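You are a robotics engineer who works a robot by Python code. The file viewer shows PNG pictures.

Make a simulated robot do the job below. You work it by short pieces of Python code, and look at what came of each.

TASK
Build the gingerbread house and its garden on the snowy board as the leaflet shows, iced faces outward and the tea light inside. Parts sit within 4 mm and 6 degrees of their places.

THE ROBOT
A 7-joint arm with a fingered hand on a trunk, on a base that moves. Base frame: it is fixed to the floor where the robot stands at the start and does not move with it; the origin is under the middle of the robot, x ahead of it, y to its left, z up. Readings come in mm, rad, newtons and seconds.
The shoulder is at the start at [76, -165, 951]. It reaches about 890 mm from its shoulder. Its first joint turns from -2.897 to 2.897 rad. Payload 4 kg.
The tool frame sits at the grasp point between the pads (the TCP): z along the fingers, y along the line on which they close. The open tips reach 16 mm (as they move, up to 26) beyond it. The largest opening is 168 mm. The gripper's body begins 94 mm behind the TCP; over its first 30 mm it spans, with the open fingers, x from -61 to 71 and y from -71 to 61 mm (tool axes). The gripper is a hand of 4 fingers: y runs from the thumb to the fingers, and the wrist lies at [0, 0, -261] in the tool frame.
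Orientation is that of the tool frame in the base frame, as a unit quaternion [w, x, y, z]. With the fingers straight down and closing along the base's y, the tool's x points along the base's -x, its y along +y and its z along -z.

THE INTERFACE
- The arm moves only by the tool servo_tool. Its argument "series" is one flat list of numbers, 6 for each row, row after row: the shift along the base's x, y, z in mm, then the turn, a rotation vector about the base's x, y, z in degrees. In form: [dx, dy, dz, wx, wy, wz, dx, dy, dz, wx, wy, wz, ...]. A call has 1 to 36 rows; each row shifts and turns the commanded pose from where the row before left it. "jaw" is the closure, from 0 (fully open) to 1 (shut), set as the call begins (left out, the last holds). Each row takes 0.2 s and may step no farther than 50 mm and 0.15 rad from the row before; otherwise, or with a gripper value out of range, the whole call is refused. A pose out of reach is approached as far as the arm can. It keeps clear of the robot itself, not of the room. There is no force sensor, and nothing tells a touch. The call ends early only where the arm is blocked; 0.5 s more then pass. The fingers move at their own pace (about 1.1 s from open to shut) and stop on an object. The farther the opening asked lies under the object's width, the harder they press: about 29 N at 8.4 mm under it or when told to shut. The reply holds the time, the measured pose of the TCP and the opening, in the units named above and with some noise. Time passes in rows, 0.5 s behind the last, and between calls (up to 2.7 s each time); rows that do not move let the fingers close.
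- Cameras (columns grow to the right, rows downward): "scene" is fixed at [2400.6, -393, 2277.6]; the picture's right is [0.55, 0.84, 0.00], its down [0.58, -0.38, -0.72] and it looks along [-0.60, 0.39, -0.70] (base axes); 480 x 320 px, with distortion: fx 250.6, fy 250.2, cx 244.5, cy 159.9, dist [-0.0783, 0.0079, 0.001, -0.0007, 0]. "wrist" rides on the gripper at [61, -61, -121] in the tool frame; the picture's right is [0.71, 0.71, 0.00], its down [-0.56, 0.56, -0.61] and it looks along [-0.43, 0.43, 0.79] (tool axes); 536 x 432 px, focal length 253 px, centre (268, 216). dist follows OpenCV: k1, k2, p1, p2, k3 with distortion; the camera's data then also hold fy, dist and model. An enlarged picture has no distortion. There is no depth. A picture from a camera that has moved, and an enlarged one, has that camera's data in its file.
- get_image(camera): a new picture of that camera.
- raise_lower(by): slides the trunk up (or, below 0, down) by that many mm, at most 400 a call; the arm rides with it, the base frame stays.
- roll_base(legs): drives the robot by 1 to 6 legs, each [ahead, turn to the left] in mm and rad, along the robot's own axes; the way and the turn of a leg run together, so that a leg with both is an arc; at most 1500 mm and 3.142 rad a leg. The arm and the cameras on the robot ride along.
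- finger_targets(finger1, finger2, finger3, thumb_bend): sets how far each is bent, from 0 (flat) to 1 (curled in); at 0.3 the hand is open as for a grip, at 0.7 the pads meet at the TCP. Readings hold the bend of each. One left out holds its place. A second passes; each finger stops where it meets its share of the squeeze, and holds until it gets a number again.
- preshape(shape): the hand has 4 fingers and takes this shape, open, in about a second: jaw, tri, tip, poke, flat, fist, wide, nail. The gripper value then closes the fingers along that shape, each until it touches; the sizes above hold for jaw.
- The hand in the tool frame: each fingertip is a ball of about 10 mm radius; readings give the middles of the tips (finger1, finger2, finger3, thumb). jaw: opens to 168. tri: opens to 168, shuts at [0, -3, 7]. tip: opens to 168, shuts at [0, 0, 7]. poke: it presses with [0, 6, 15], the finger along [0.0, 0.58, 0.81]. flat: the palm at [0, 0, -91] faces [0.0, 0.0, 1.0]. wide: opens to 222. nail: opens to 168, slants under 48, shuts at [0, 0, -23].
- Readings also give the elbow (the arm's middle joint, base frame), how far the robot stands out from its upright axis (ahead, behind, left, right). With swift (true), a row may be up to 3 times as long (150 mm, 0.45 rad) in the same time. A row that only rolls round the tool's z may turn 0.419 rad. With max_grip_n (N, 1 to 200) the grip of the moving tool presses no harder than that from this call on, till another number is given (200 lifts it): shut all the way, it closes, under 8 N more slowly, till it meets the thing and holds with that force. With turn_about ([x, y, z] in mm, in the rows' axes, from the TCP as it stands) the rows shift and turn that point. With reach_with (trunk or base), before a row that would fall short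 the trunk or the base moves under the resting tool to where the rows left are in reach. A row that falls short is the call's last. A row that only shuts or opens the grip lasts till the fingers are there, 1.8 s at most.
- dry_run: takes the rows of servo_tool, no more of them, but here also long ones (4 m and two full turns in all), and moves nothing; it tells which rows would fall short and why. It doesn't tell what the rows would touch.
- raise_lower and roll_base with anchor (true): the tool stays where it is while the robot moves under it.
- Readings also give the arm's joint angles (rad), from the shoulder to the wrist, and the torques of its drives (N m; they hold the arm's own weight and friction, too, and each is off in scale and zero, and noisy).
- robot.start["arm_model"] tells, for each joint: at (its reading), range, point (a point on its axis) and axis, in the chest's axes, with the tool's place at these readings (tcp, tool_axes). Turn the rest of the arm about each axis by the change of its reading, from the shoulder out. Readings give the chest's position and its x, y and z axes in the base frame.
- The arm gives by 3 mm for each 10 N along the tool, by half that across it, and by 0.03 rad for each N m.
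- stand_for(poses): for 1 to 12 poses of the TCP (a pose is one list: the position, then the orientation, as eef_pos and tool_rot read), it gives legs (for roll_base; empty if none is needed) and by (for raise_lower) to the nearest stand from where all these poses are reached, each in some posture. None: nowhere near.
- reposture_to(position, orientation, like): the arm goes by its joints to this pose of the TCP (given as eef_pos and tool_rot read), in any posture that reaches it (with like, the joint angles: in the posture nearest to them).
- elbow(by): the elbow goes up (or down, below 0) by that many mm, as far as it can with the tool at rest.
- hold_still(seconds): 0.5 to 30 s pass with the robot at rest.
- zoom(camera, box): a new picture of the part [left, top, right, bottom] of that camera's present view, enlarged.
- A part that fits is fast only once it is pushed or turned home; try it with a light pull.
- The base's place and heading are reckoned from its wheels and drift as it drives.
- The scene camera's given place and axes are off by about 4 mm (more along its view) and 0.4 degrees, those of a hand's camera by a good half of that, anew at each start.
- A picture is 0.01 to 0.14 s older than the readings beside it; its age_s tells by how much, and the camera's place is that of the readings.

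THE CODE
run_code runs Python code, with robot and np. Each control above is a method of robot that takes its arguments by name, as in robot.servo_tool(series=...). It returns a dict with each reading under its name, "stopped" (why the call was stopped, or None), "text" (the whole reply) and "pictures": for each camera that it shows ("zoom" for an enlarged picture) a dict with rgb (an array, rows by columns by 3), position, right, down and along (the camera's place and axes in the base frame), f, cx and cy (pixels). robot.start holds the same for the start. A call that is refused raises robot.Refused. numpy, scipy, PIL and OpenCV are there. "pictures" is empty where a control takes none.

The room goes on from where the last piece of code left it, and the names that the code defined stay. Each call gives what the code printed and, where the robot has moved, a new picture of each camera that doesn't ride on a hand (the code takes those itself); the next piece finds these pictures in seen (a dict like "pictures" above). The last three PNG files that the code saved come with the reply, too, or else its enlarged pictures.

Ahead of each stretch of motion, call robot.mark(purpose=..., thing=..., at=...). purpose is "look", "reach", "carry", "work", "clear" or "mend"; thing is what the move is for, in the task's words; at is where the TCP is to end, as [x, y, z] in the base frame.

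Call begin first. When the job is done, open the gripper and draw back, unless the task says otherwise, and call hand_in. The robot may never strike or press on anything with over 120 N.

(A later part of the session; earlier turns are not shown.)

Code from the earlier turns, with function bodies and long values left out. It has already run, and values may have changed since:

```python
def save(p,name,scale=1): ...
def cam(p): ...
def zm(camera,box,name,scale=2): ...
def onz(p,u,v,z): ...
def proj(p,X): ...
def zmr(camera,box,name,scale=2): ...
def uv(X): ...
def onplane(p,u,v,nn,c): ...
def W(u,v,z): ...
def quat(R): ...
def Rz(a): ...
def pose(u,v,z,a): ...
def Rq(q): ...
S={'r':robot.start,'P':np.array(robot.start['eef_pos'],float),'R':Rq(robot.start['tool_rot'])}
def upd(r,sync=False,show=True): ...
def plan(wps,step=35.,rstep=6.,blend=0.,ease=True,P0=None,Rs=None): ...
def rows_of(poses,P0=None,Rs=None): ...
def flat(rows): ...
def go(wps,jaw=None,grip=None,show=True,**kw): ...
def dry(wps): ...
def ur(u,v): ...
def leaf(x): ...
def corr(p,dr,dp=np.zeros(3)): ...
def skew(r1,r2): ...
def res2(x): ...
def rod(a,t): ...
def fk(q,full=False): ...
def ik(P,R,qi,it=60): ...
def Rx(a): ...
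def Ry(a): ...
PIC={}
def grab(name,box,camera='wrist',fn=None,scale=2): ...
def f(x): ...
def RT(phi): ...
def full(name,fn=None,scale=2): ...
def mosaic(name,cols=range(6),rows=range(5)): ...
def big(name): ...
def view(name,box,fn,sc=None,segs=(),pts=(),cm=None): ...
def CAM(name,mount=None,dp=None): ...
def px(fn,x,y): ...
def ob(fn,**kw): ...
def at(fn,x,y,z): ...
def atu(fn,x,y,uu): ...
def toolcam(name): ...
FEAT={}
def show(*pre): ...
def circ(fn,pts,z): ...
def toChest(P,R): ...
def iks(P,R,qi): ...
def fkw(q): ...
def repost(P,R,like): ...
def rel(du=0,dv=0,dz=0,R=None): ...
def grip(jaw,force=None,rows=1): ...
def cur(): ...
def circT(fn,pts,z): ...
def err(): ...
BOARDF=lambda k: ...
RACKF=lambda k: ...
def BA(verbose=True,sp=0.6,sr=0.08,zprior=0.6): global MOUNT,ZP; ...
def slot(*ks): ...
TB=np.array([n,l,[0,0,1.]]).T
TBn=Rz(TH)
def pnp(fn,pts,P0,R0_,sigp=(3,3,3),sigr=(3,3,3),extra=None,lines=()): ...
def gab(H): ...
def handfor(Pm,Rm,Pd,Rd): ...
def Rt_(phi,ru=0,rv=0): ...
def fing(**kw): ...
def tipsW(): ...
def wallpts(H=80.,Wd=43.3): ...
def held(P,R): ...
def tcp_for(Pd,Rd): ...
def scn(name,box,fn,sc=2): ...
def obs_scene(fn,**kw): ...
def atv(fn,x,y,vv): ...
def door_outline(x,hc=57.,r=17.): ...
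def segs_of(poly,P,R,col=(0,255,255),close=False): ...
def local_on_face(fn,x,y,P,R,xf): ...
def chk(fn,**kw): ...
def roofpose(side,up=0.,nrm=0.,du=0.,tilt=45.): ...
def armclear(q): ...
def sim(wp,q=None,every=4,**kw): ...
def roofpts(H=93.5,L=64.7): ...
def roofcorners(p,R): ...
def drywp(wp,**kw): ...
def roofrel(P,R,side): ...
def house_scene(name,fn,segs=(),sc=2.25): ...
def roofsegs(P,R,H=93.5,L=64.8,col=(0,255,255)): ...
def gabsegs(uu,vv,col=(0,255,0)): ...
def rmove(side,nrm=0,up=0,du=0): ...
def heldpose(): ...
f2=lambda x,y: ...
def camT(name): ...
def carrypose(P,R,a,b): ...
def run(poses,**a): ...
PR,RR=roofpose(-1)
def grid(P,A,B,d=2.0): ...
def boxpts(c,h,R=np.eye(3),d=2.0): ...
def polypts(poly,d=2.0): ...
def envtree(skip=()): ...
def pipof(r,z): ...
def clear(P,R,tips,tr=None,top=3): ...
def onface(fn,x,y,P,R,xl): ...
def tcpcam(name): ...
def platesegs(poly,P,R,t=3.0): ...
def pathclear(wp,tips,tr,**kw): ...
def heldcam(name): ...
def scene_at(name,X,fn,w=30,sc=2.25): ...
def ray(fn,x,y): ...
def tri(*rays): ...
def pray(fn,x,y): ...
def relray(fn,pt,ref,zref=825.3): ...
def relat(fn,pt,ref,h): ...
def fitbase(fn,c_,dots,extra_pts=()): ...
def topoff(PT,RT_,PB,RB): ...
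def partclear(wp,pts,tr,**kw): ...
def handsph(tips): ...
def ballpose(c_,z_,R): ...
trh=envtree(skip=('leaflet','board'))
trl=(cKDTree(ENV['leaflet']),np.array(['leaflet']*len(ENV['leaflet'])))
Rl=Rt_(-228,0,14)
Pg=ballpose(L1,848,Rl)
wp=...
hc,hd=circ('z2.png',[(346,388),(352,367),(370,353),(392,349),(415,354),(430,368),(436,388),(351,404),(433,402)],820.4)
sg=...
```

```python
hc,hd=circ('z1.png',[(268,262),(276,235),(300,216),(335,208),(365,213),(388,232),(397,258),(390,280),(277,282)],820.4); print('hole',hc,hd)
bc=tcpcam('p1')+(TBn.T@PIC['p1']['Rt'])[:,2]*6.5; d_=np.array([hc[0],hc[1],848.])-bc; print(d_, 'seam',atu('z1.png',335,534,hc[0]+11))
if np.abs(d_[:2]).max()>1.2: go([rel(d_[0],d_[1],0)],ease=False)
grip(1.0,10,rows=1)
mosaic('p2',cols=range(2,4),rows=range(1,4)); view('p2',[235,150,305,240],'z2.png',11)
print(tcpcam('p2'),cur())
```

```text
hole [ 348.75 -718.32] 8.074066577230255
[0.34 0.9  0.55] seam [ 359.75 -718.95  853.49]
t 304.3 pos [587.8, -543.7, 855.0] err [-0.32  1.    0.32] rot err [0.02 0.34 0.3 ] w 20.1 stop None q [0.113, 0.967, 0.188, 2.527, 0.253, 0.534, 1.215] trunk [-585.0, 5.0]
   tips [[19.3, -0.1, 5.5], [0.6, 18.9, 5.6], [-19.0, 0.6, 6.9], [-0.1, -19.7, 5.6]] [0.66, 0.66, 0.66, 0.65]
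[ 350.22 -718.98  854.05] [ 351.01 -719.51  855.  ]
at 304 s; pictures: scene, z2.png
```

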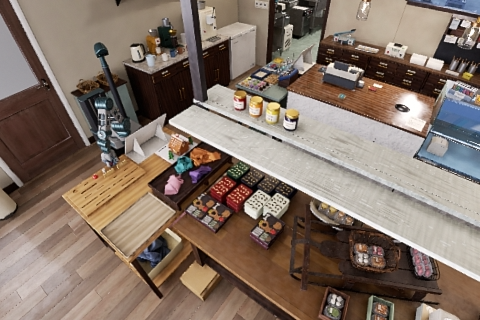

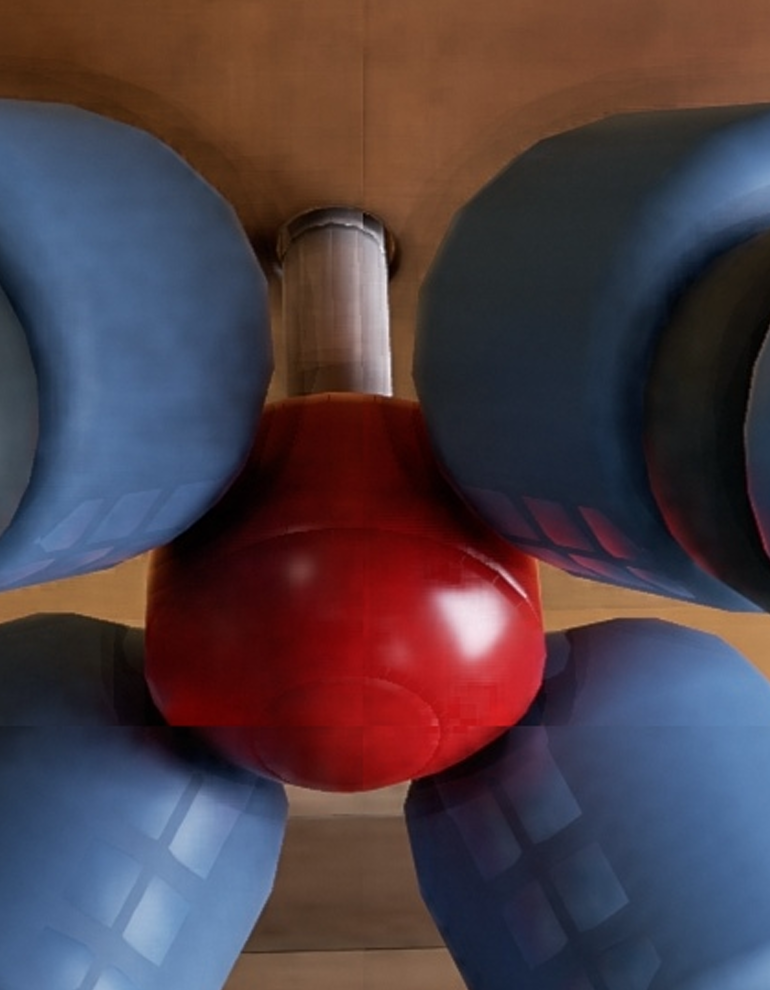

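```python
def yawed(R,deg): return Rz(deg)@R
loR=uv(FEAT['loR']); loL=uv(FEAT['loL'])
Rpk=S['R'].copy(); Rtg=yawed(Rpk,180)
def lolli_path(c_,Rpk,entry):
    Rtg=yawed(Rpk,180); Ph=ballpose(c_,870.5,Rtg)
    return [(S['P']+[0,0,18],Rpk,8),(S['P']+W(4,0,62),yawed(Rpk,8),26),(W(490,-715,945),yawed(Rpk,60)),(W(600,-610,945),yawed(Rpk,120)),(W(600,-470,915),yawed(Rpk,176))]+entry(Ph,Rtg)+[(TB@Ph,Rtg,10)],Ph
wp,Ph=lolli_path(loR,Rpk,lambda Ph,R:[(TB@(Ph+[0,-60,8]),R,30),(TB@(Ph+[-2,-15,3]),R,20)])
tips=[(19.5,6)]*4
for p_,R_ in plan(wp,blend=0.5,rstep=8): print(uv(p_).round(),[(float(a),b,c) for a,b,c in clear(uv(p_),R_,tips,trh,1)],[(float(a),b) for a,b,c in clear(uv(p_),R_,tips,trl,1)])
sim(wp,every=4,blend=0.5,rstep=8); r=drywp(wp,blend=0.5,rstep=8)
for z_ in (870,865,860,855,850): P=ballpose(loR,z_,Rtg); print(z_,clear(P,Rtg,tips,trh,2),clear(P,Rtg,tips,trl,1))
```

```text
[ 351. -721.  857.] [(392.0, 'f4 dist 1.0', 'topR')] [(102.9, 'f3 dist 1.0')]
[ 351. -721.  863.] [(393.0, 'f4 dist 1.0', 'topR')] [(104.0, 'f3 dist 1.0')]
[ 351. -721.  873.] [(394.1, 'f4 dist 1.0', 'topR')] [(102.9, 'f4 dist 1.0')]
[ 353. -721.  892.] [(392.6, 'cam', 'topR')] [(98.3, 'f4 dist 1.0')]
[ 360. -720.  911.] [(383.9, 'cam', 'topR')] [(92.4, 'f4 dist 1.0')]
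[ 376. -720.  921.] [(367.7, 'cam', 'topR')] [(86.9, 'f4 dist 1.0')]
[ 397. -719.  925.] [(347.8, 'cam', 'topR')] [(83.0, 'f4 dist 1.0')]
[ 417. -718.  930.] [(330.1, 'cam', 'topR')] [(81.0, 'f4 dist 1.0')]
[ 438. -717.  934.] [(314.5, 'cam', 'topR')] [(79.0, 'f4 prox')]
[ 459. -716.  938.] [(301.2, 'cam', 'topR')] [(77.1, 'f4 prox')]
[ 479. -714.  942.] [(289.5, 'cam', 'topR')] [(75.8, 'f4 prox')]
[ 496. -707.  945.] [(276.2, 'cam', 'topR')] [(71.2, 'f4 prox')]
[ 512. -694.  945.] [(261.6, 'cam', 'topR')] [(63.6, 'f4 prox')]
[ 526. -680.  945.] [(248.8, 'cam', 'topR')] [(57.8, 'f4 prox')]
[ 541. -666.  945.] [(238.4, 'cam', 'topR')] [(55.2, 'f4 prox')]
[ 555. -652.  945.] [(230.2, 'cam', 'topR')] [(55.8, 'f4 prox')]
[ 570. -638.  945.] [(216.2, 'f1 dist 1.0', 'topR')] [(59.3, 'f4 prox')]
[ 585. -624.  945.] [(198.6, 'f1 dist 1.0', 'topR')] [(65.3, 'f4 prox')]
[ 595. -609.  944.] [(182.1, 'f1 dist 1.0', 'topR')] [(65.0, 'cam')]
[ 600. -591.  941.] [(167.0, 'f1 dist 1.0', 'topR')] [(57.0, 'cam')]
[ 600. -571.  937.] [(154.5, 'f1 dist 1.0', 'topR')] [(47.3, 'cam')]
[ 600. -551.  932.] [(144.9, 'f1 dist 1.0', 'topR')] [(39.9, 'cam')]
[ 600. -531.  928.] [(137.9, 'f1 dist 0.9', 'topR')] [(34.0, 'cam')]
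[ 600. -511.  924.] [(120.1, 'f2 dist 0.9', 'topR')] [(29.8, 'cam')]
[ 600. -491.  920.] [(100.1, 'f2 dist 0.9', 'topR')] [(27.4, 'cam')]
[ 598. -470.  915.] [(82.7, 'f2 dist 0.9', 'topR')] [(26.4, 'cam')]
[ 594. -444.  908.] [(69.6, 'f2 dist 0.9', 'topR')] [(25.5, 'cam')]
[ 589. -416.  901.] [(60.0, 'f2 dist 0.3', 'gables')] [(24.1, 'cam')]
[ 583. -387.  893.] [(33.8, 'f2 dist 0.3', 'roof-1')] [(22.7, 'cam')]
[ 578. -361.  887.] [(12.6, 'f2 dist 0.3', 'roof-1')] [(21.7, 'cam')]
[ 576. -338.  883.] [(2.5, 'f2 dist 0.9', 'roof-1')] [(19.9, 'body')]
[ 575. -319.  881.] [(-2.9, 'f2 dist 1.0', 'roof-1')] [(18.9, 'body')]
[ 575. -305.  879.] [(-2.5, 'f2 dist 1.0', 'roof-1')] [(18.7, 'body')]
[ 576. -297.  877.] [(0.2, 'f2 dist 1.0', 'roof-1')] [(18.9, 'body')]
[ 576. -294.  877.] [(1.0, 'f2 prox', 'roof-1')] [(19.0, 'body')]
0 [ 350.95 -720.56  856.88] [0.12 0.97 0.18 2.53 0.25 0.54 1.21] 0.0 leaflet 147
4 [ 360.37 -720.3   911.04] [ 0.09  0.94 -0.02  2.5   0.31  0.74  1.03] 0.0 leaflet 146
8 [ 438.03 -716.99  934.12] [ 0.01  0.75 -0.03  2.4   0.34  0.77  0.72] 0.0 leaflet 126
12 [ 511.58 -694.01  945.  ] [-0.04  0.59 -0.02  2.34  0.33  0.74  0.38] 0.0 leaflet 112
16 [ 569.92 -638.32  945.  ] [-0.09  0.46 -0.04  2.36  0.26  0.67  0.07] 0.0 leaflet 107
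20 [ 599.8  -570.99  936.68] [-0.12  0.34 -0.08  2.43  0.16  0.58 -0.26] 0.0 leaflet 113
24 [ 599.8  -491.44  919.63] [-0.14  0.2  -0.11  2.54  0.05  0.47 -0.59] 0.0 leaflet 99
28 [ 583.02 -387.29  893.44] [-0.49  0.38 -0.02  2.57  0.03  0.35 -0.62] 0.0 leaflet 75
32 [ 575.17 -304.63  878.75] [-0.67  0.33  0.1   2.49  0.09  0.32 -0.42] 0.0 leaflet 64
end [ 576.3  -294.27  876.81] [-0.69  0.32  0.13  2.47  0.09  0.32 -0.39] 0.0 65
35 rows
every row is in reach
870 [(np.float64(1.0), 'f2 prox', 'roof-1'), (np.float64(8.2), 'f3 dist 0.5', 'roof-1')] [(np.float64(19.0), 'body', 'leaflet')]
865 [(np.float64(2.9), 'f2 prox', 'roof-1'), (np.float64(6.4), 'f2 dist 0.9', 'gables')] [(np.float64(17.5), 'body', 'leaflet')]
860 [(np.float64(4.4), 'f2 prox', 'roof-1'), (np.float64(5.1), 'f2 dist 1.0', 'gables')] [(np.float64(16.4), 'body', 'leaflet')]
855 [(np.float64(5.1), 'f2 dist 1.0', 'gables'), (np.float64(6.2), 'f3 dist 0.7', 'roof-1')] [(np.float64(15.7), 'body', 'leaflet')]
850 [(np.float64(5.1), 'f2 dist 1.0', 'gables'), (np.float64(5.7), 'f3 dist 0.8', 'roof-1')] [(np.float64(14.3), 'body', 'leaflet')]
at 304 s; pictures: scene
```

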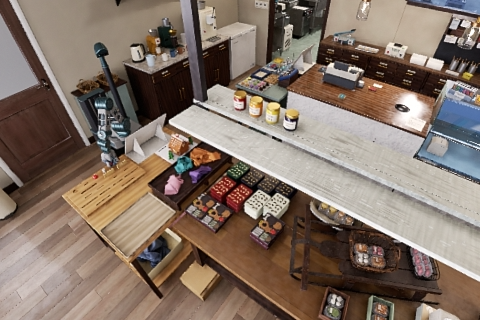

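```python
def lean(R,deg): return TBn@Ry(deg)@TBn.T@R
def tippose(tip,R,hp_tip): return np.array(tip)-(TBn.T@R)@hp_tip
Rt0=TBn.T@Rpk; hp_tip=Rt0.T@np.array([0,0,-39.5])+[0,0,6.5]; print(hp_tip)
for dy in (180,182,184,186):
    for ln in (0,-1,-2):
        R=lean(yawed(Rpk,dy),ln); o=[]
        for zt in (829,820,810.5):
            P=tippose([loR[0],loR[1],zt],R,hp_tip); o.append((float(clear(P,R,tips,trh,1)[0][0]),float(clear(P,R,tips,trl,1)[0][0])))
        m=[min(float(clear(tippose([loR[0]+du,v_,830],R,hp_tip),R,tips,trh,1)[0][0]) for v_ in np.arange(-370,-293,3)) for du in (-4,-7,-10)]
        print(dy,ln,o,'pass',m)
```

```text
[ 6.39 -7.1  44.83]
180 0 [(1.5, 18.6), (4.5, 16.3), (5.1, 14.3)] pass [-0.5, 2.5, 5.5]
180 -1 [(3.0, 14.0), (6.2, 11.7), (6.9, 9.4)] pass [1.2, 4.2, 7.2]
180 -2 [(4.5, 9.4), (8.0, 7.1), (8.6, 4.5)] pass [3.1, 6.1, 9.1]
182 0 [(3.0, 18.6), (5.7, 16.3), (4.3, 14.3)] pass [0.8, 3.8, 6.8]
182 -1 [(4.5, 14.0), (7.1, 11.7), (5.8, 9.4)] pass [2.7, 5.7, 8.6]
182 -2 [(6.0, 9.4), (8.4, 7.1), (7.4, 4.5)] pass [4.5, 7.5, 10.5]
184 0 [(4.4, 18.7), (4.6, 16.4), (3.0, 14.4)] pass [2.2, 5.2, 8.2]
184 -1 [(6.0, 14.1), (6.0, 11.8), (4.5, 9.5)] pass [4.0, 7.0, 10.0]
184 -2 [(7.5, 9.5), (7.3, 7.2), (6.1, 4.6)] pass [5.8, 8.8, 11.8]
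186 0 [(5.0, 18.8), (3.5, 16.6), (1.7, 14.6)] pass [3.7, 6.7, 9.7]
186 -1 [(6.2, 14.2), (4.9, 12.0), (3.2, 9.7)] pass [5.5, 8.5, 11.5]
186 -2 [(7.5, 9.6), (6.3, 7.4), (4.8, 4.7)] pass [7.3, 10.3, 13.3]
at 304 s; pictures: none, as the robot has not moved
```

```python
Rtg=yawed(Rpk,184)
def TP(du,dv,zt,c_,R): return TB@tippose([c_[0]+du,c_[1]+dv,zt],R,hp_tip)
wp=[(S['P']+[0,0,18],Rpk,8),(S['P']+W(4,0,62),yawed(Rpk,8),26),(W(490,-715,945),yawed(Rpk,60)),(W(600,-610,945),yawed(Rpk,120)),(W(595,-475,912),yawed(Rpk,180)),(TP(-6,-85,836,loR,Rtg),Rtg,30),(TP(-7.5,-45,832,loR,Rtg),Rtg,20),(TP(-7,-9,831,loR,Rtg),Rtg,14),(TP(-2,0,830.5,loR,Rtg),Rtg,6)]
ps=plan(wp,blend=0.3,rstep=8); print(len(ps))
for p_,R_ in ps[26:]: print(uv(p_).round(),[(float(a),b,c) for a,b,c in clear(uv(p_),R_,tips,trh,1)],[(float(a),b) for a,b,c in clear(uv(p_),R_,tips,trl,1)])
r=drywp(wp,blend=0.3,rstep=8)
robot.mark(purpose='carry',thing='first lollipop',at=TP(0,0,811,loR,Rtg).round().tolist())
r=run(ps[:28])
print(cur(),uv(np.array(S['r']['elbow'])),armclear(np.array(S['r']['joint angles'])))
mosaic('p3'); view('p3',[0,0,536,360],'z1.png',2.0)
scene_at('s11',[530,-380,1000],'z3.png',w=66)
```

```text
37
[ 590. -457.  906.] [(78.0, 'f2 dist 0.9', 'topR')] [(22.2, 'cam')]
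[ 583. -429.  898.] [(70.8, 'f2 dist 0.5', 'gables')] [(20.5, 'cam')]
[ 576. -402.  889.] [(45.0, 'f2 dist 0.6', 'roof-1')] [(18.8, 'cam')]
[ 571. -377.  882.] [(25.3, 'f2 dist 0.5', 'roof-1')] [(15.5, 'body')]
[ 569. -355.  879.] [(14.6, 'f2 dist 0.9', 'roof-1')] [(13.4, 'body')]
[ 569. -338.  878.] [(7.5, 'f2 dist 1.0', 'roof-1')] [(12.8, 'body')]
[ 569. -323.  877.] [(5.7, 'f2 dist 1.0', 'roof-1')] [(12.6, 'body')]
[ 569. -310.  877.] [(5.6, 'f2 dist 1.0', 'roof-1')] [(12.9, 'body')]
[ 571. -300.  877.] [(6.0, 'f2 dist 1.0', 'roof-1')] [(14.3, 'body')]
[ 573. -296.  876.] [(6.0, 'f2 dist 1.0', 'roof-1')] [(16.3, 'body')]
[ 574. -294.  876.] [(5.9, 'f2 prox', 'roof-1')] [(17.1, 'body')]
37 rows
every row is in reach
t 310.4 pos [700.1, -185.4, 897.7] err [1.03 3.64 0.12] rot err [-0.14 -0.08  0.18] w 18.8 stop None q [-0.574, 0.738, 0.002, 2.519, -0.045, 0.382, -0.899] trunk [-585.0, 5.0]
[ 585.38 -426.23  897.7 ] [ 327.16 -404.24 1359.1 ] 78.75653606029543
at 310 s; pictures: scene, z1.png, z3.png
```

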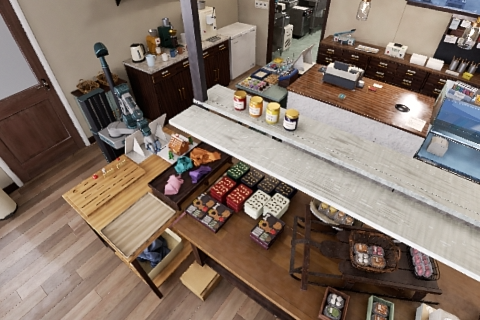

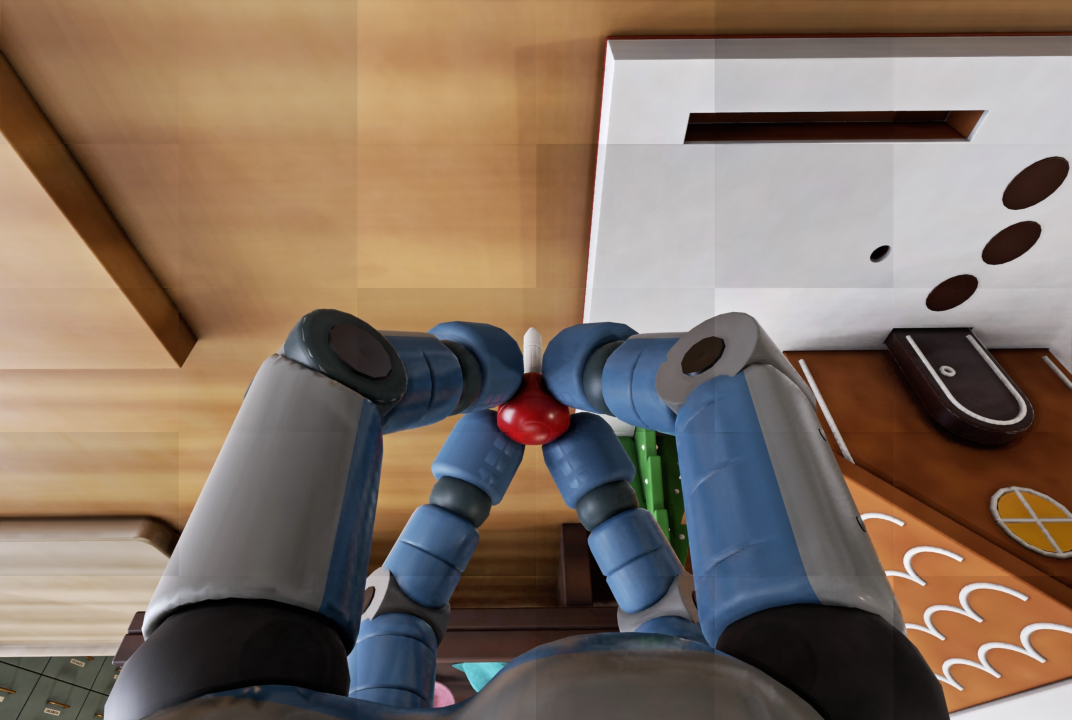

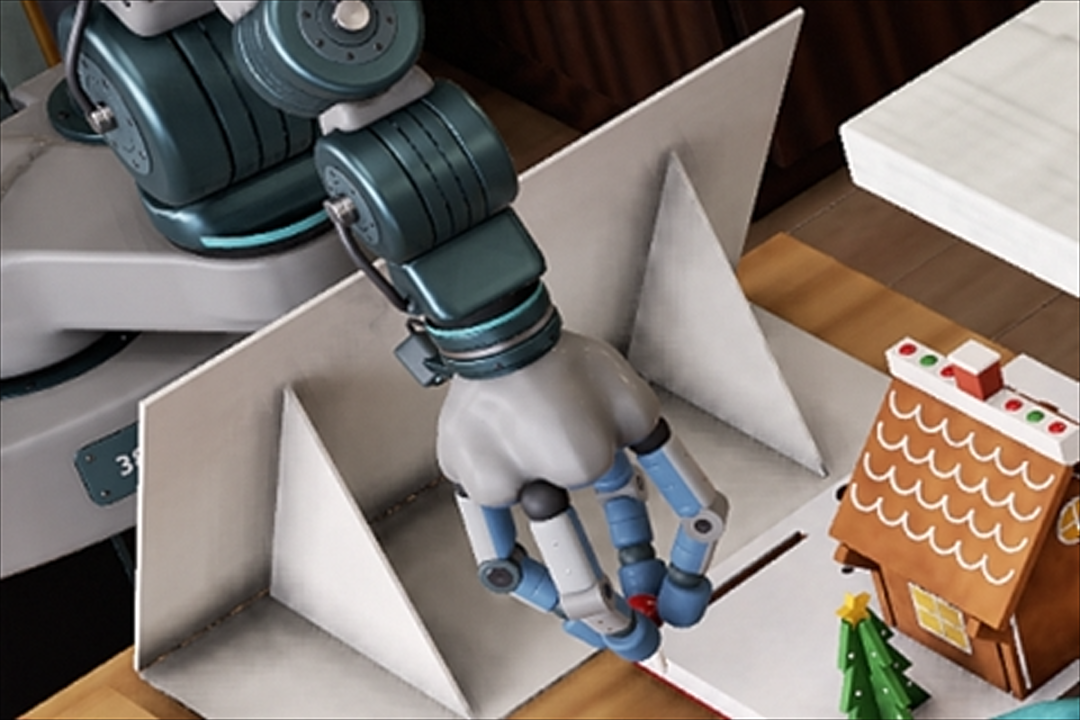

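```python
print('leaflet corners',at('z3.png',140,402,1068),at('z3.png',802,8,1068))
view('p3',[245,150,290,230],'z1.png',12)
scene_at('s11',[586,-426,870],'z3.png',w=12)
view('p3',[330,40,536,230],'z2.png',5,segs=gabsegs(627.1,-252.3)+roofsegs(PR+[0,0.6,0],RR),pts=[FEAT['loR']])
```

```text
leaflet corners [ 454.38 -568.62 1068.  ] [ 457.25 -148.92 1068.  ]
at 310 s; pictures: z1.png, z3.png, z2.png
```

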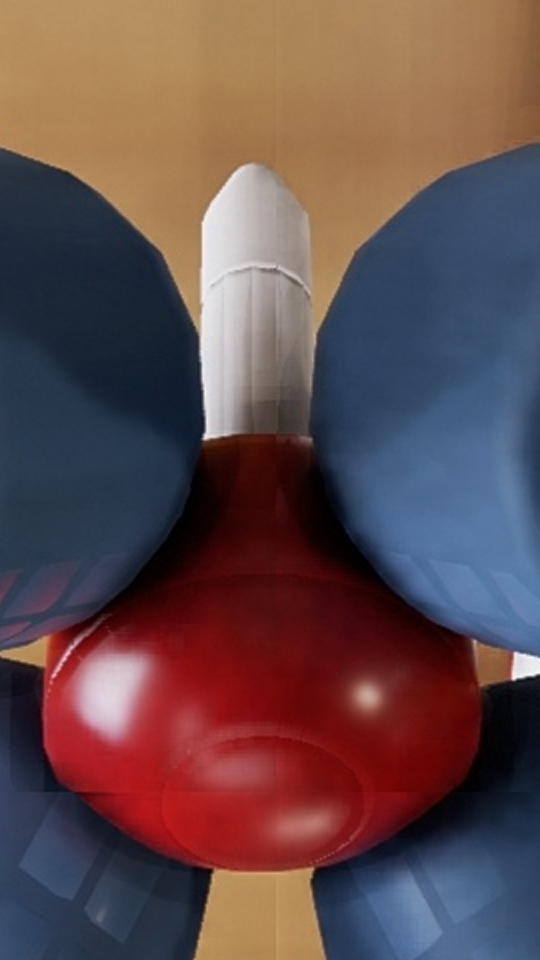

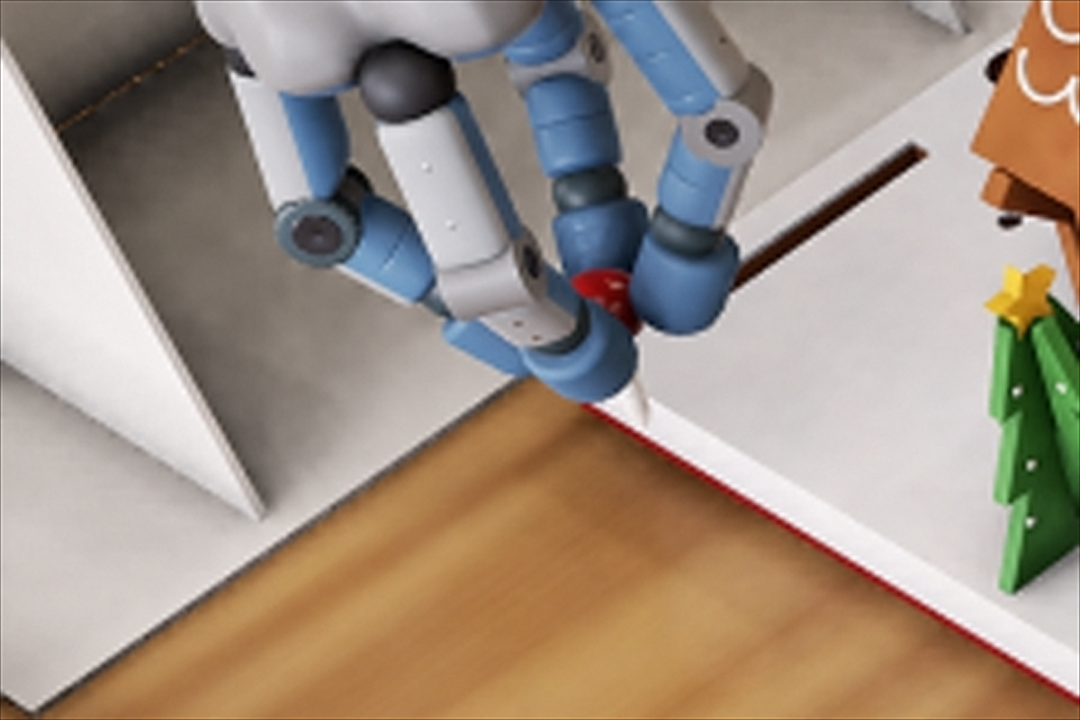

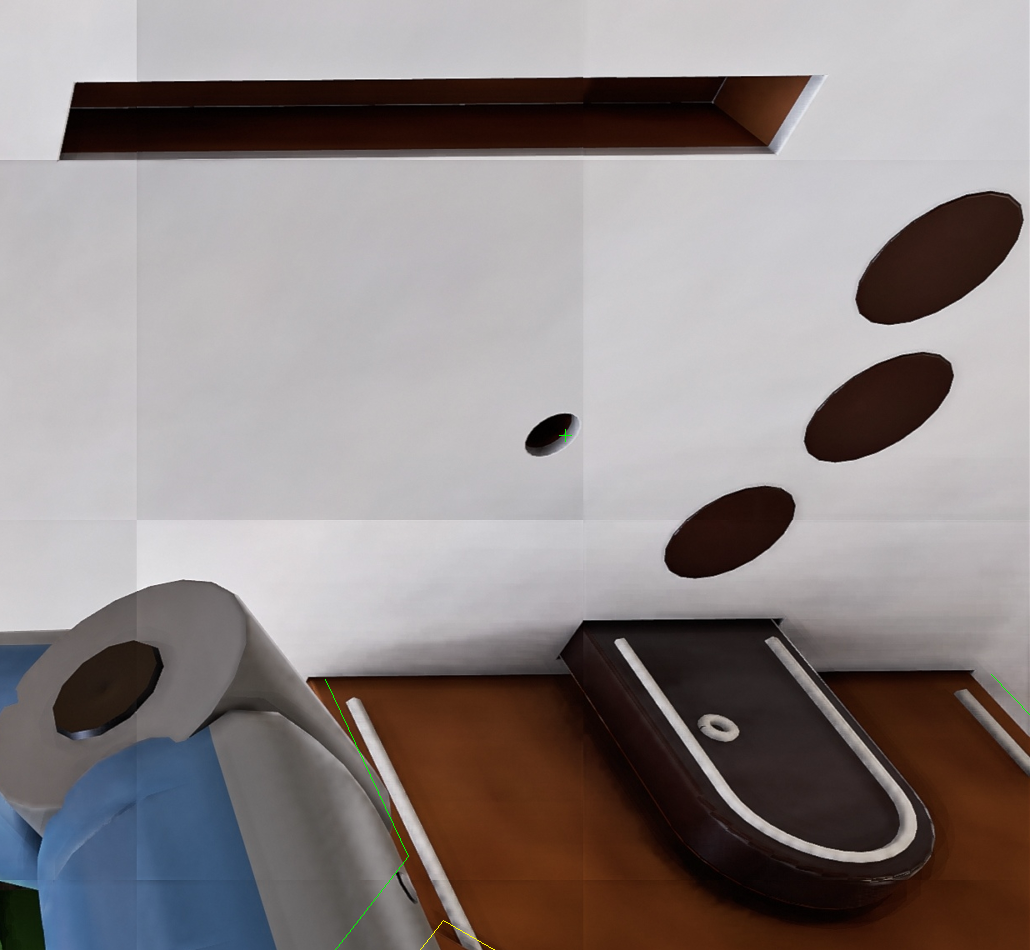

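```python
X,e=tri(pray('z1.png',254,172),pray('z3.png',644,427)); print(X,e)
Rt3=TBn.T@PIC['p3']['Rt']; print('tip in tool (2 views)',Rt3.T@(X-tcpcam('p3')),'assumed',hp_tip)
hc_=tcpcam('p3')+Rt3[:,2]*6.5
o,d=pray('z1.png',254,172)
for L_ in (38,39.5,41):
    b=(o-hc_)@d; t=-b+np.sqrt(b*b-((o-hc_)@(o-hc_)-L_**2)); print(L_,o+t*d-hc_,Rt3.T@(o+t*d-tcpcam('p3')))
print('ring',atu('z1.png',256,266,hc_[0]-3.1),'top',atu('z1.png',265,803,hc_[0]),hc_)
```

```text
[ 589.15 -426.61  851.07] [0.73, 0.73]
tip in tool (2 views) [ 5.33 -5.47 44.69] assumed [ 6.39 -7.1  44.83]
38 [  0.72  -0.4  -37.99] [ 5.46 -6.54 43.53]
39.5 [  1.95  -0.42 -39.45] [ 4.86 -5.96 45.24]
41 [  3.14  -0.44 -40.88] [ 4.27 -5.39 46.92]
ring [ 584.21 -427.14  864.57] top [ 587.31 -426.92  900.49] [ 587.31 -426.87  889.97]
at 310 s; pictures: none, as the robot has not moved
```

```python
old=hp_tip.copy(); hp_tip=np.array([5.3,-6.0,44.7])
wp=[(TP(-5,-85,836,loR,Rtg),Rtg,28),(TP(-7,-45,832,loR,Rtg),Rtg,20),(TP(-6.5,-9,831,loR,Rtg),Rtg,14),(TP(-1,-1,830,loR,Rtg),Rtg,5)]
for p_,R_ in plan(wp,blend=0.3): print(uv(p_).round(),[(float(a),b,c) for a,b,c in clear(uv(p_),R_,tips,trh,1)],[(float(a),b) for a,b,c in clear(uv(p_),R_,tips,trl,1)])
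go(wp,blend=0.3)
print(cur(),uv(S['P']))
mosaic('p4'); view('p4',[0,0,536,400],'z1.png',2.0)
view('p4',[245,140,290,200],'z2.png',15)
scene_at('s11',[580,-294,880],'z3.png',w=24)
```

```text
[ 581. -422.  895.] [(64.4, 'f2 dist 0.5', 'gables')] [(20.1, 'cam')]
[ 576. -404.  889.] [(47.4, 'f2 dist 0.6', 'roof-1')] [(18.9, 'cam')]
[ 571. -382.  883.] [(28.7, 'f2 dist 0.5', 'roof-1')] [(15.8, 'body')]
[ 569. -361.  880.] [(18.1, 'f2 dist 0.9', 'roof-1')] [(12.9, 'body')]
[ 568. -344.  878.] [(10.1, 'f2 dist 0.9', 'roof-1')] [(12.1, 'body')]
[ 568. -329.  877.] [(6.8, 'f2 dist 1.0', 'roof-1')] [(11.5, 'body')]
[ 568. -316.  877.] [(6.7, 'f2 dist 1.0', 'roof-1')] [(11.5, 'body')]
[ 569. -305.  876.] [(6.7, 'f2 dist 1.0', 'roof-1')] [(12.2, 'body')]
[ 571. -299.  876.] [(6.8, 'f2 dist 1.0', 'roof-1')] [(13.9, 'body')]
[ 573. -297.  875.] [(6.5, 'f2 dist 1.0', 'roof-1')] [(15.6, 'body')]
[ 574. -295.  875.] [(6.3, 'f2 prox', 'roof-1')] [(16.3, 'body')]
t 313.2 pos [642.5, -67.0, 875.0] err [ 0.54  0.61 -0.31] rot err [-0.17  0.13 -0.02] w 17.7 stop None q [-1.08, 0.935, 0.234, 2.318, 0.023, 0.349, -0.658] trunk [-585.0, 5.0]
[ 574.56 -295.03  875.  ] [ 573.83 -295.41  875.31]
at 313 s; pictures: scene, z1.png, z2.png, z3.png
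```

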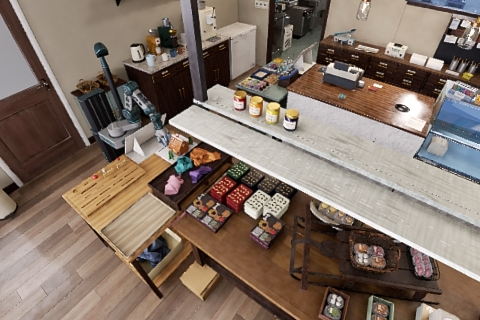

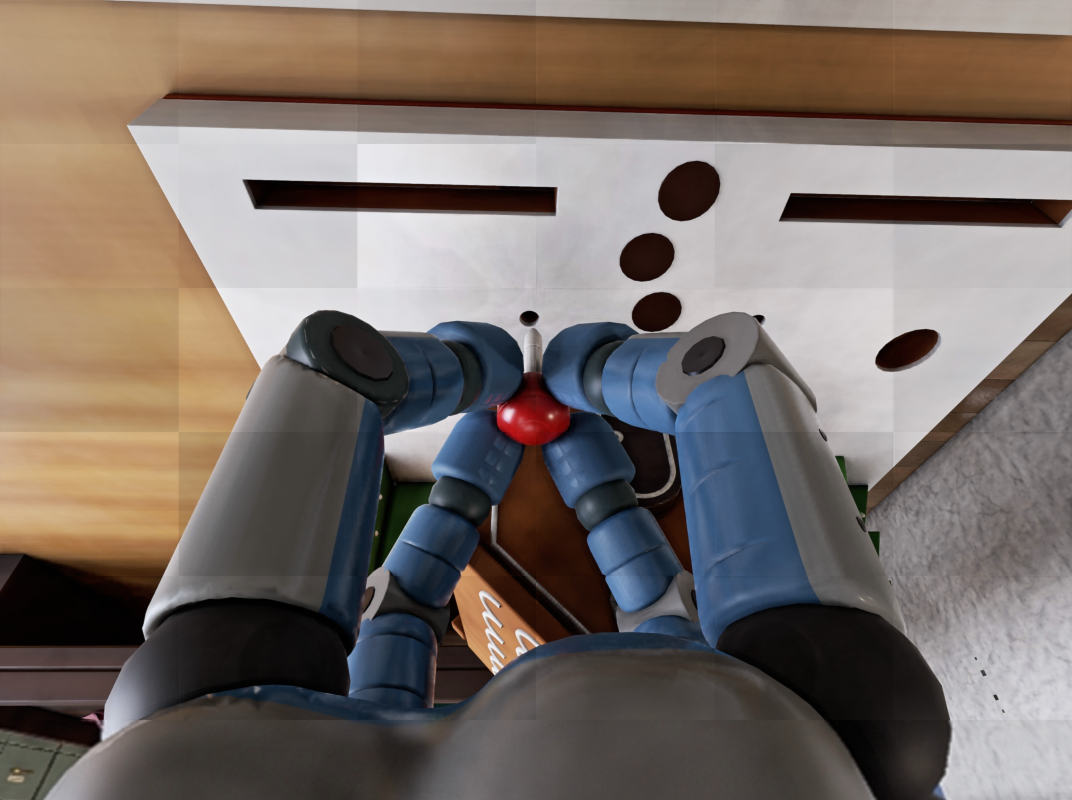

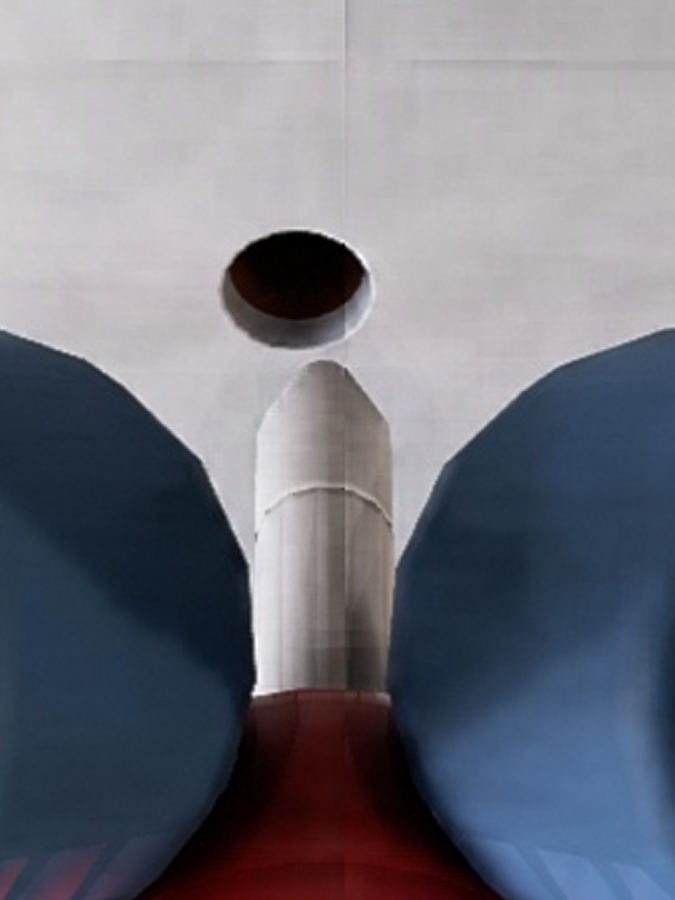

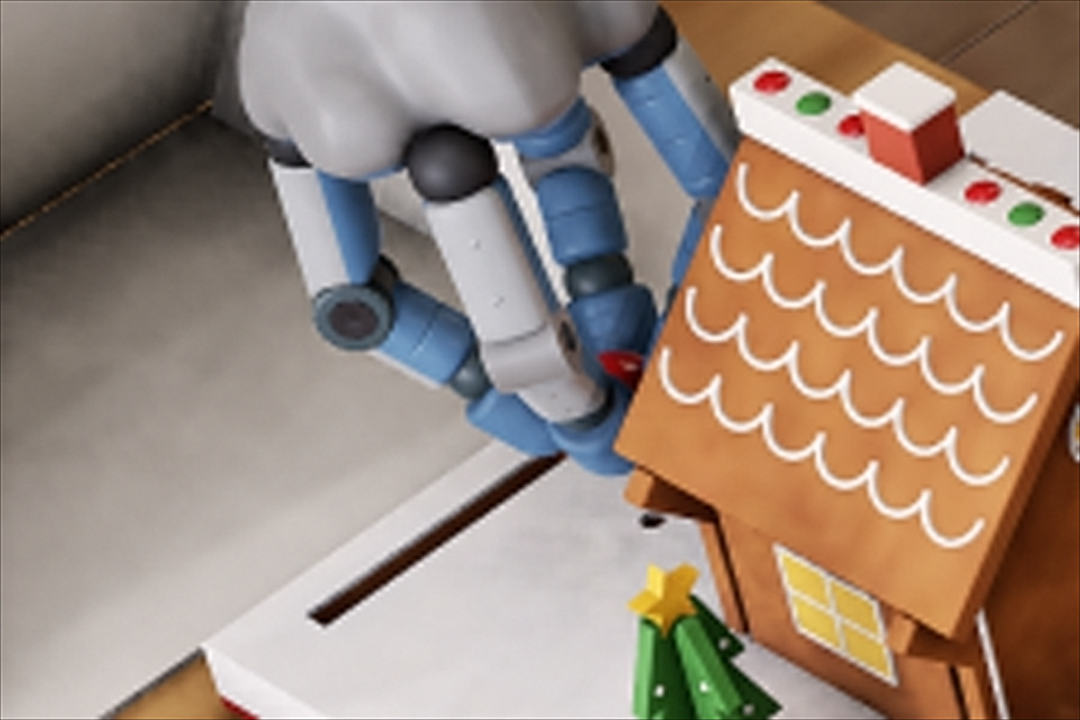

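```python
def tipcam(fn,x,y,name):
    Rt=TBn.T@PIC[name]['Rt']; X0=tcpcam(name)+Rt@hp_tip; o,d=pray(fn,x,y); return o+d*((X0-o)@d)
hc,hd=circ('z2.png',[(220,290),(240,250),(297,229),(355,250),(375,290),(352,332),(297,350),(242,332)],825.3); print(hc,hd)
Xt=tipcam('z2.png',324,372,'p4'); print(Xt,Xt[:2]-hc)
```

```text
[ 578.28 -295.3 ] 7.440359615053104
[ 579.24 -294.03  830.18] [0.95 1.27]
at 313 s; pictures: none, as the robot has not moved
```

```python
Rcur=S['R'].copy(); tip0=uv(S['P'])+(TBn.T@Rcur)@hp_tip
def TPr(d,R): return TB@tippose(tip0+np.array(d,float),R,hp_tip)
R1=lean(yawed(Rcur,-1.0),0.5); R2=lean(yawed(Rcur,-2.0),1.1)
wp=[(TPr([-0.9,-1.2,-3.5],Rcur),Rcur,2.5),(TPr([-0.9,-1.2,-10],R1),R1,3),(TPr([-0.9,-1.2,-16],R2),R2,3)]
for p_,R_ in plan(wp): print(uv(p_).round(),[(float(a),b,c) for a,b,c in clear(uv(p_),R_,tips,trh,1)],[(float(a),b) for a,b,c in clear(uv(p_),R_,tips,trl,1)])
go(wp)
mosaic('p5',cols=range(2,4),rows=range(1,4)); view('p5',[245,150,290,230],'z1.png',12)
scene_at('s11',[580,-294,880],'z3.png',w=24)
```

```text
[ 574. -296.  875.] [(6.7, 'f2 prox', 'roof-1')] [(15.9, 'body')]
[ 573. -296.  873.] [(7.5, 'f2 prox', 'roof-1')] [(14.9, 'body')]
[ 573. -296.  871.] [(8.1, 'f2 prox', 'roof-1')] [(14.4, 'body')]
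[ 573. -296.  868.] [(8.6, 'f2 prox', 'roof-1')] [(14.5, 'body')]
[ 573. -296.  865.] [(8.3, 'f3 dist 0.6', 'roof-1')] [(15.0, 'body')]
[ 573. -296.  862.] [(7.7, 'f3 dist 0.7', 'roof-1')] [(15.8, 'body')]
[ 574. -296.  860.] [(7.2, 'f3 dist 0.7', 'roof-1')] [(16.5, 'body')]
[ 574. -296.  859.] [(7.0, 'f3 dist 0.7', 'roof-1')] [(16.8, 'body')]
t 315.3 pos [641.7, -67.6, 860.4] err [-0.41  1.02  1.04] rot err [-0.11  0.01  0.36] w 17.3 stop None q [-1.075, 0.923, 0.293, 2.307, 0.031, 0.319, -0.623] trunk [-585.0, 5.0]
at 315 s; pictures: scene, z1.png, z3.png
```

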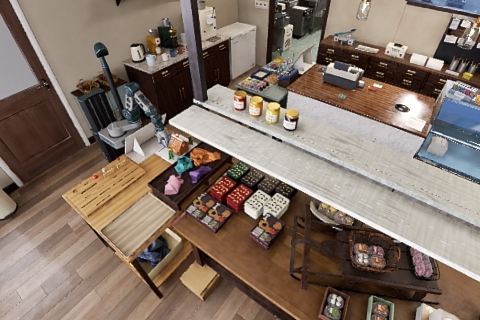

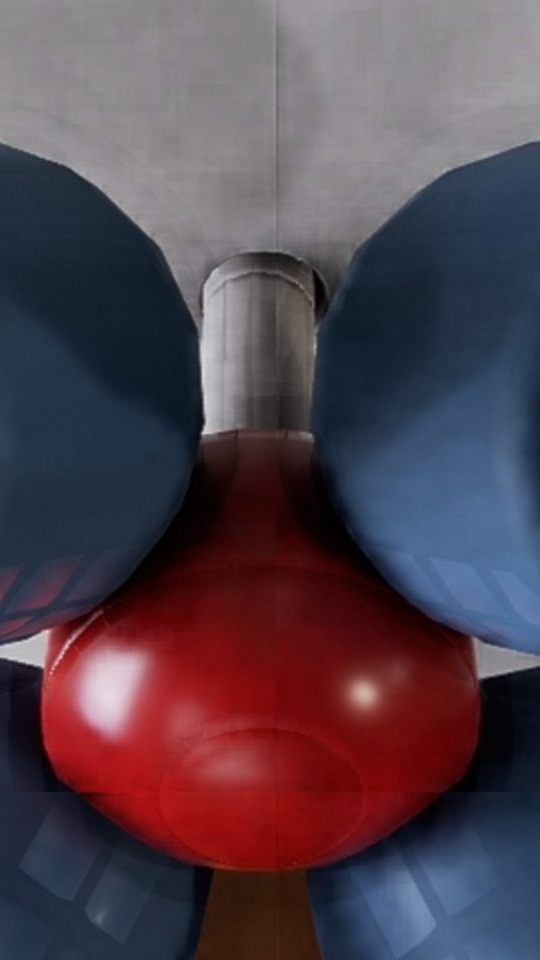

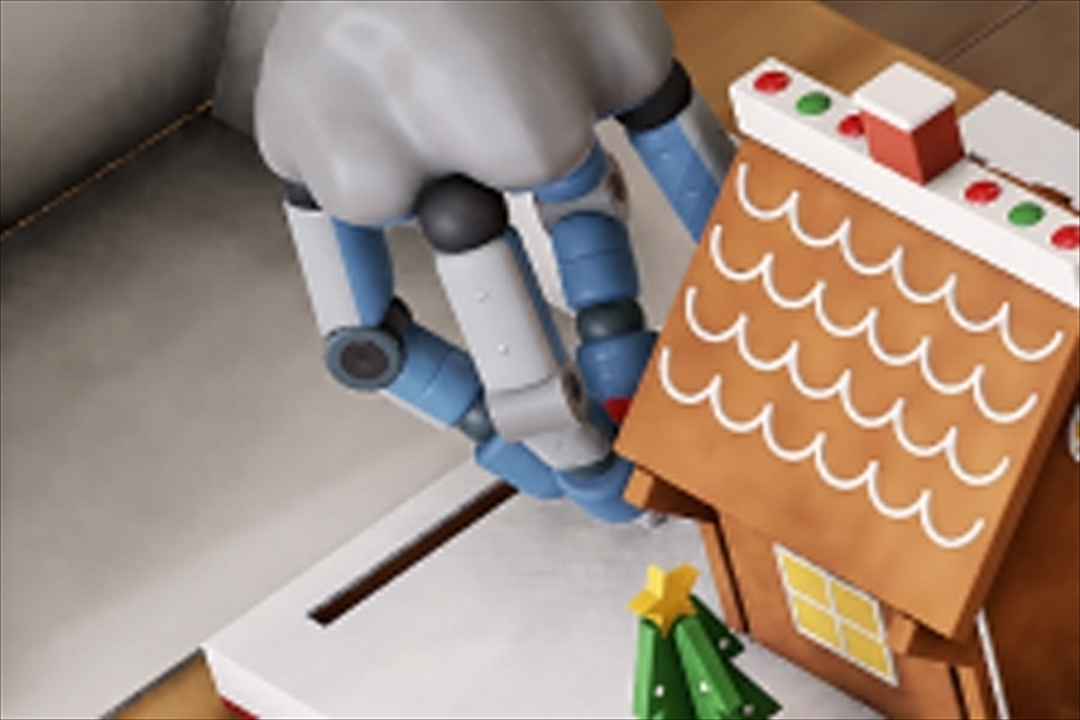

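```python
hc,hd=circ('z1.png',[(200,305),(212,272),(235,256),(262,251),(290,255),(315,272),(330,303)],825.3); print(hc,hd)
Rt=TBn.T@PIC['p5']['Rt']; bc=tcpcam('p5')+Rt[:,2]*6.5; print('ball centre',bc,'lean',bc[:2]-hc)
o,d=pray('z1.png',262,797); X=o+d*((bc+[0,0,10.3]-o)@d); print('top',X,X[:2]-hc)
go([rel(0,0,-4.3)],step=2.2)
mosaic('p6',cols=range(2,4),rows=range(1,4)); view('p6',[245,150,290,230],'z2.png',12)
print(tcpcam('p6'))
```

```text
[ 577.05 -294.6 ] 7.491929364765492
ball centre [ 575.65 -294.47  852.85] lean [-1.39  0.13]
top [ 575.84 -294.87  863.37] [-1.21 -0.27]
t 316.7 pos [641.0, -67.6, 855.0] err [-1.11  1.02 -0.06] rot err [-0.13 -0.1   0.35] w 17.8 stop None q [-1.073, 0.923, 0.307, 2.311, 0.03, 0.302, -0.623] trunk [-585.0, 5.0]
[ 573.11 -294.59  853.67]
at 317 s; pictures: scene, z2.png
```

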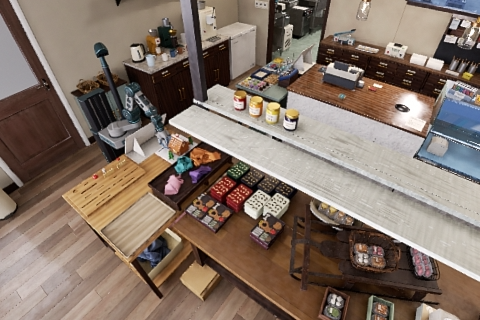

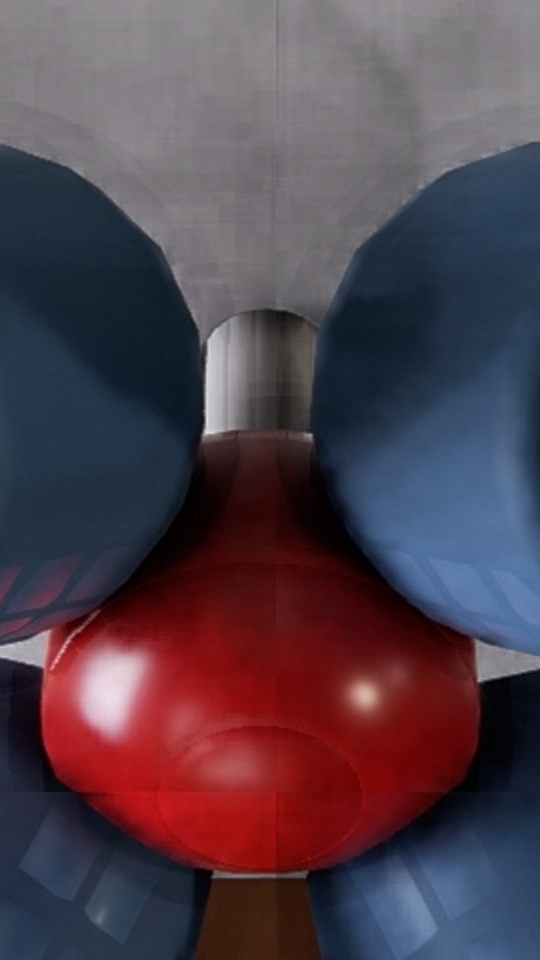

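```python
go([rel(1.3,0.2,-2.0)],step=2.0,ease=False)
mosaic('p7',cols=range(2,4),rows=range(1,4)); view('p7',[245,150,290,230],'z2.png',12)
print(tcpcam('p7'),cur(),clear(cur(),S['R'],[(24,6)]*4,trh,2))
```

```text
t 317.6 pos [642.4, -67.0, 853.3] err [-0.85  0.97  0.24] rot err [-0.21  0.04  0.24] w 17.3 stop None q [-1.07, 0.918, 0.318, 2.302, 0.031, 0.304, -0.621] trunk [-585.0, 5.0]
[ 575.78 -294.16  853.56] [ 574.46 -294.99  853.3 ] [(np.float64(4.0), 'f3 dist 0.8', 'roof-1'), (np.float64(5.4), 'f2 dist 1.0', 'gables')]
at 318 s; pictures: scene, z2.png
```

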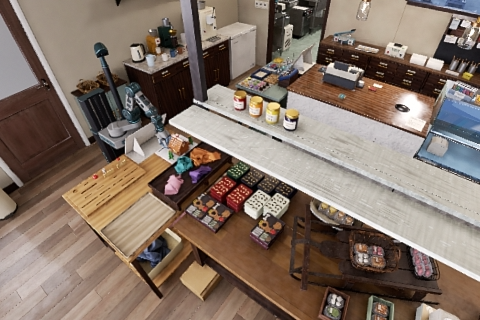

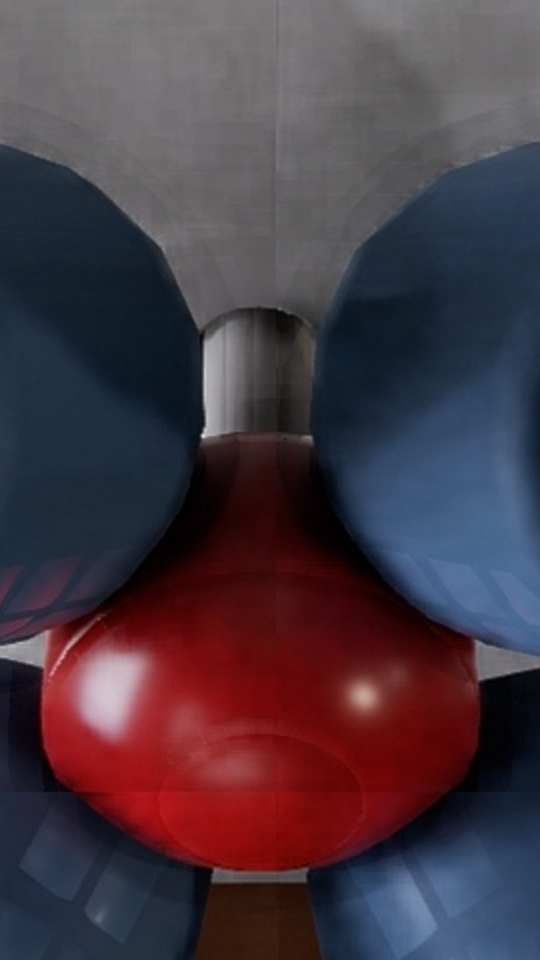

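```python
robot.mark(purpose='clear',thing='first lollipop',at=(S['P']+W(-6,-60,30)).round().tolist())
grip(1-30/168)
mosaic('p8',cols=range(2,4),rows=range(1,4)); view('p8',[235,150,305,240],'z1.png',11)
scene_at('s11',[580,-294,880],'z3.png',w=24)
```

```text
t 318.6 pos [643.8, -66.8, 853.3] err [0.55 1.17 0.24] rot err [-0.11  0.01  0.36] w 30.6 stop None q [-1.07, 0.918, 0.319, 2.302, 0.031, 0.298, -0.621] trunk [-585.0, 5.0]
   tips [[24.3, -0.2, 6.8], [-0.1, 25.5, 5.8], [-24.1, -0.2, 6.5], [0.2, -25.4, 6.9]] [0.63, 0.63, 0.63, 0.63]
at 319 s; pictures: scene, z1.png, z3.png
```

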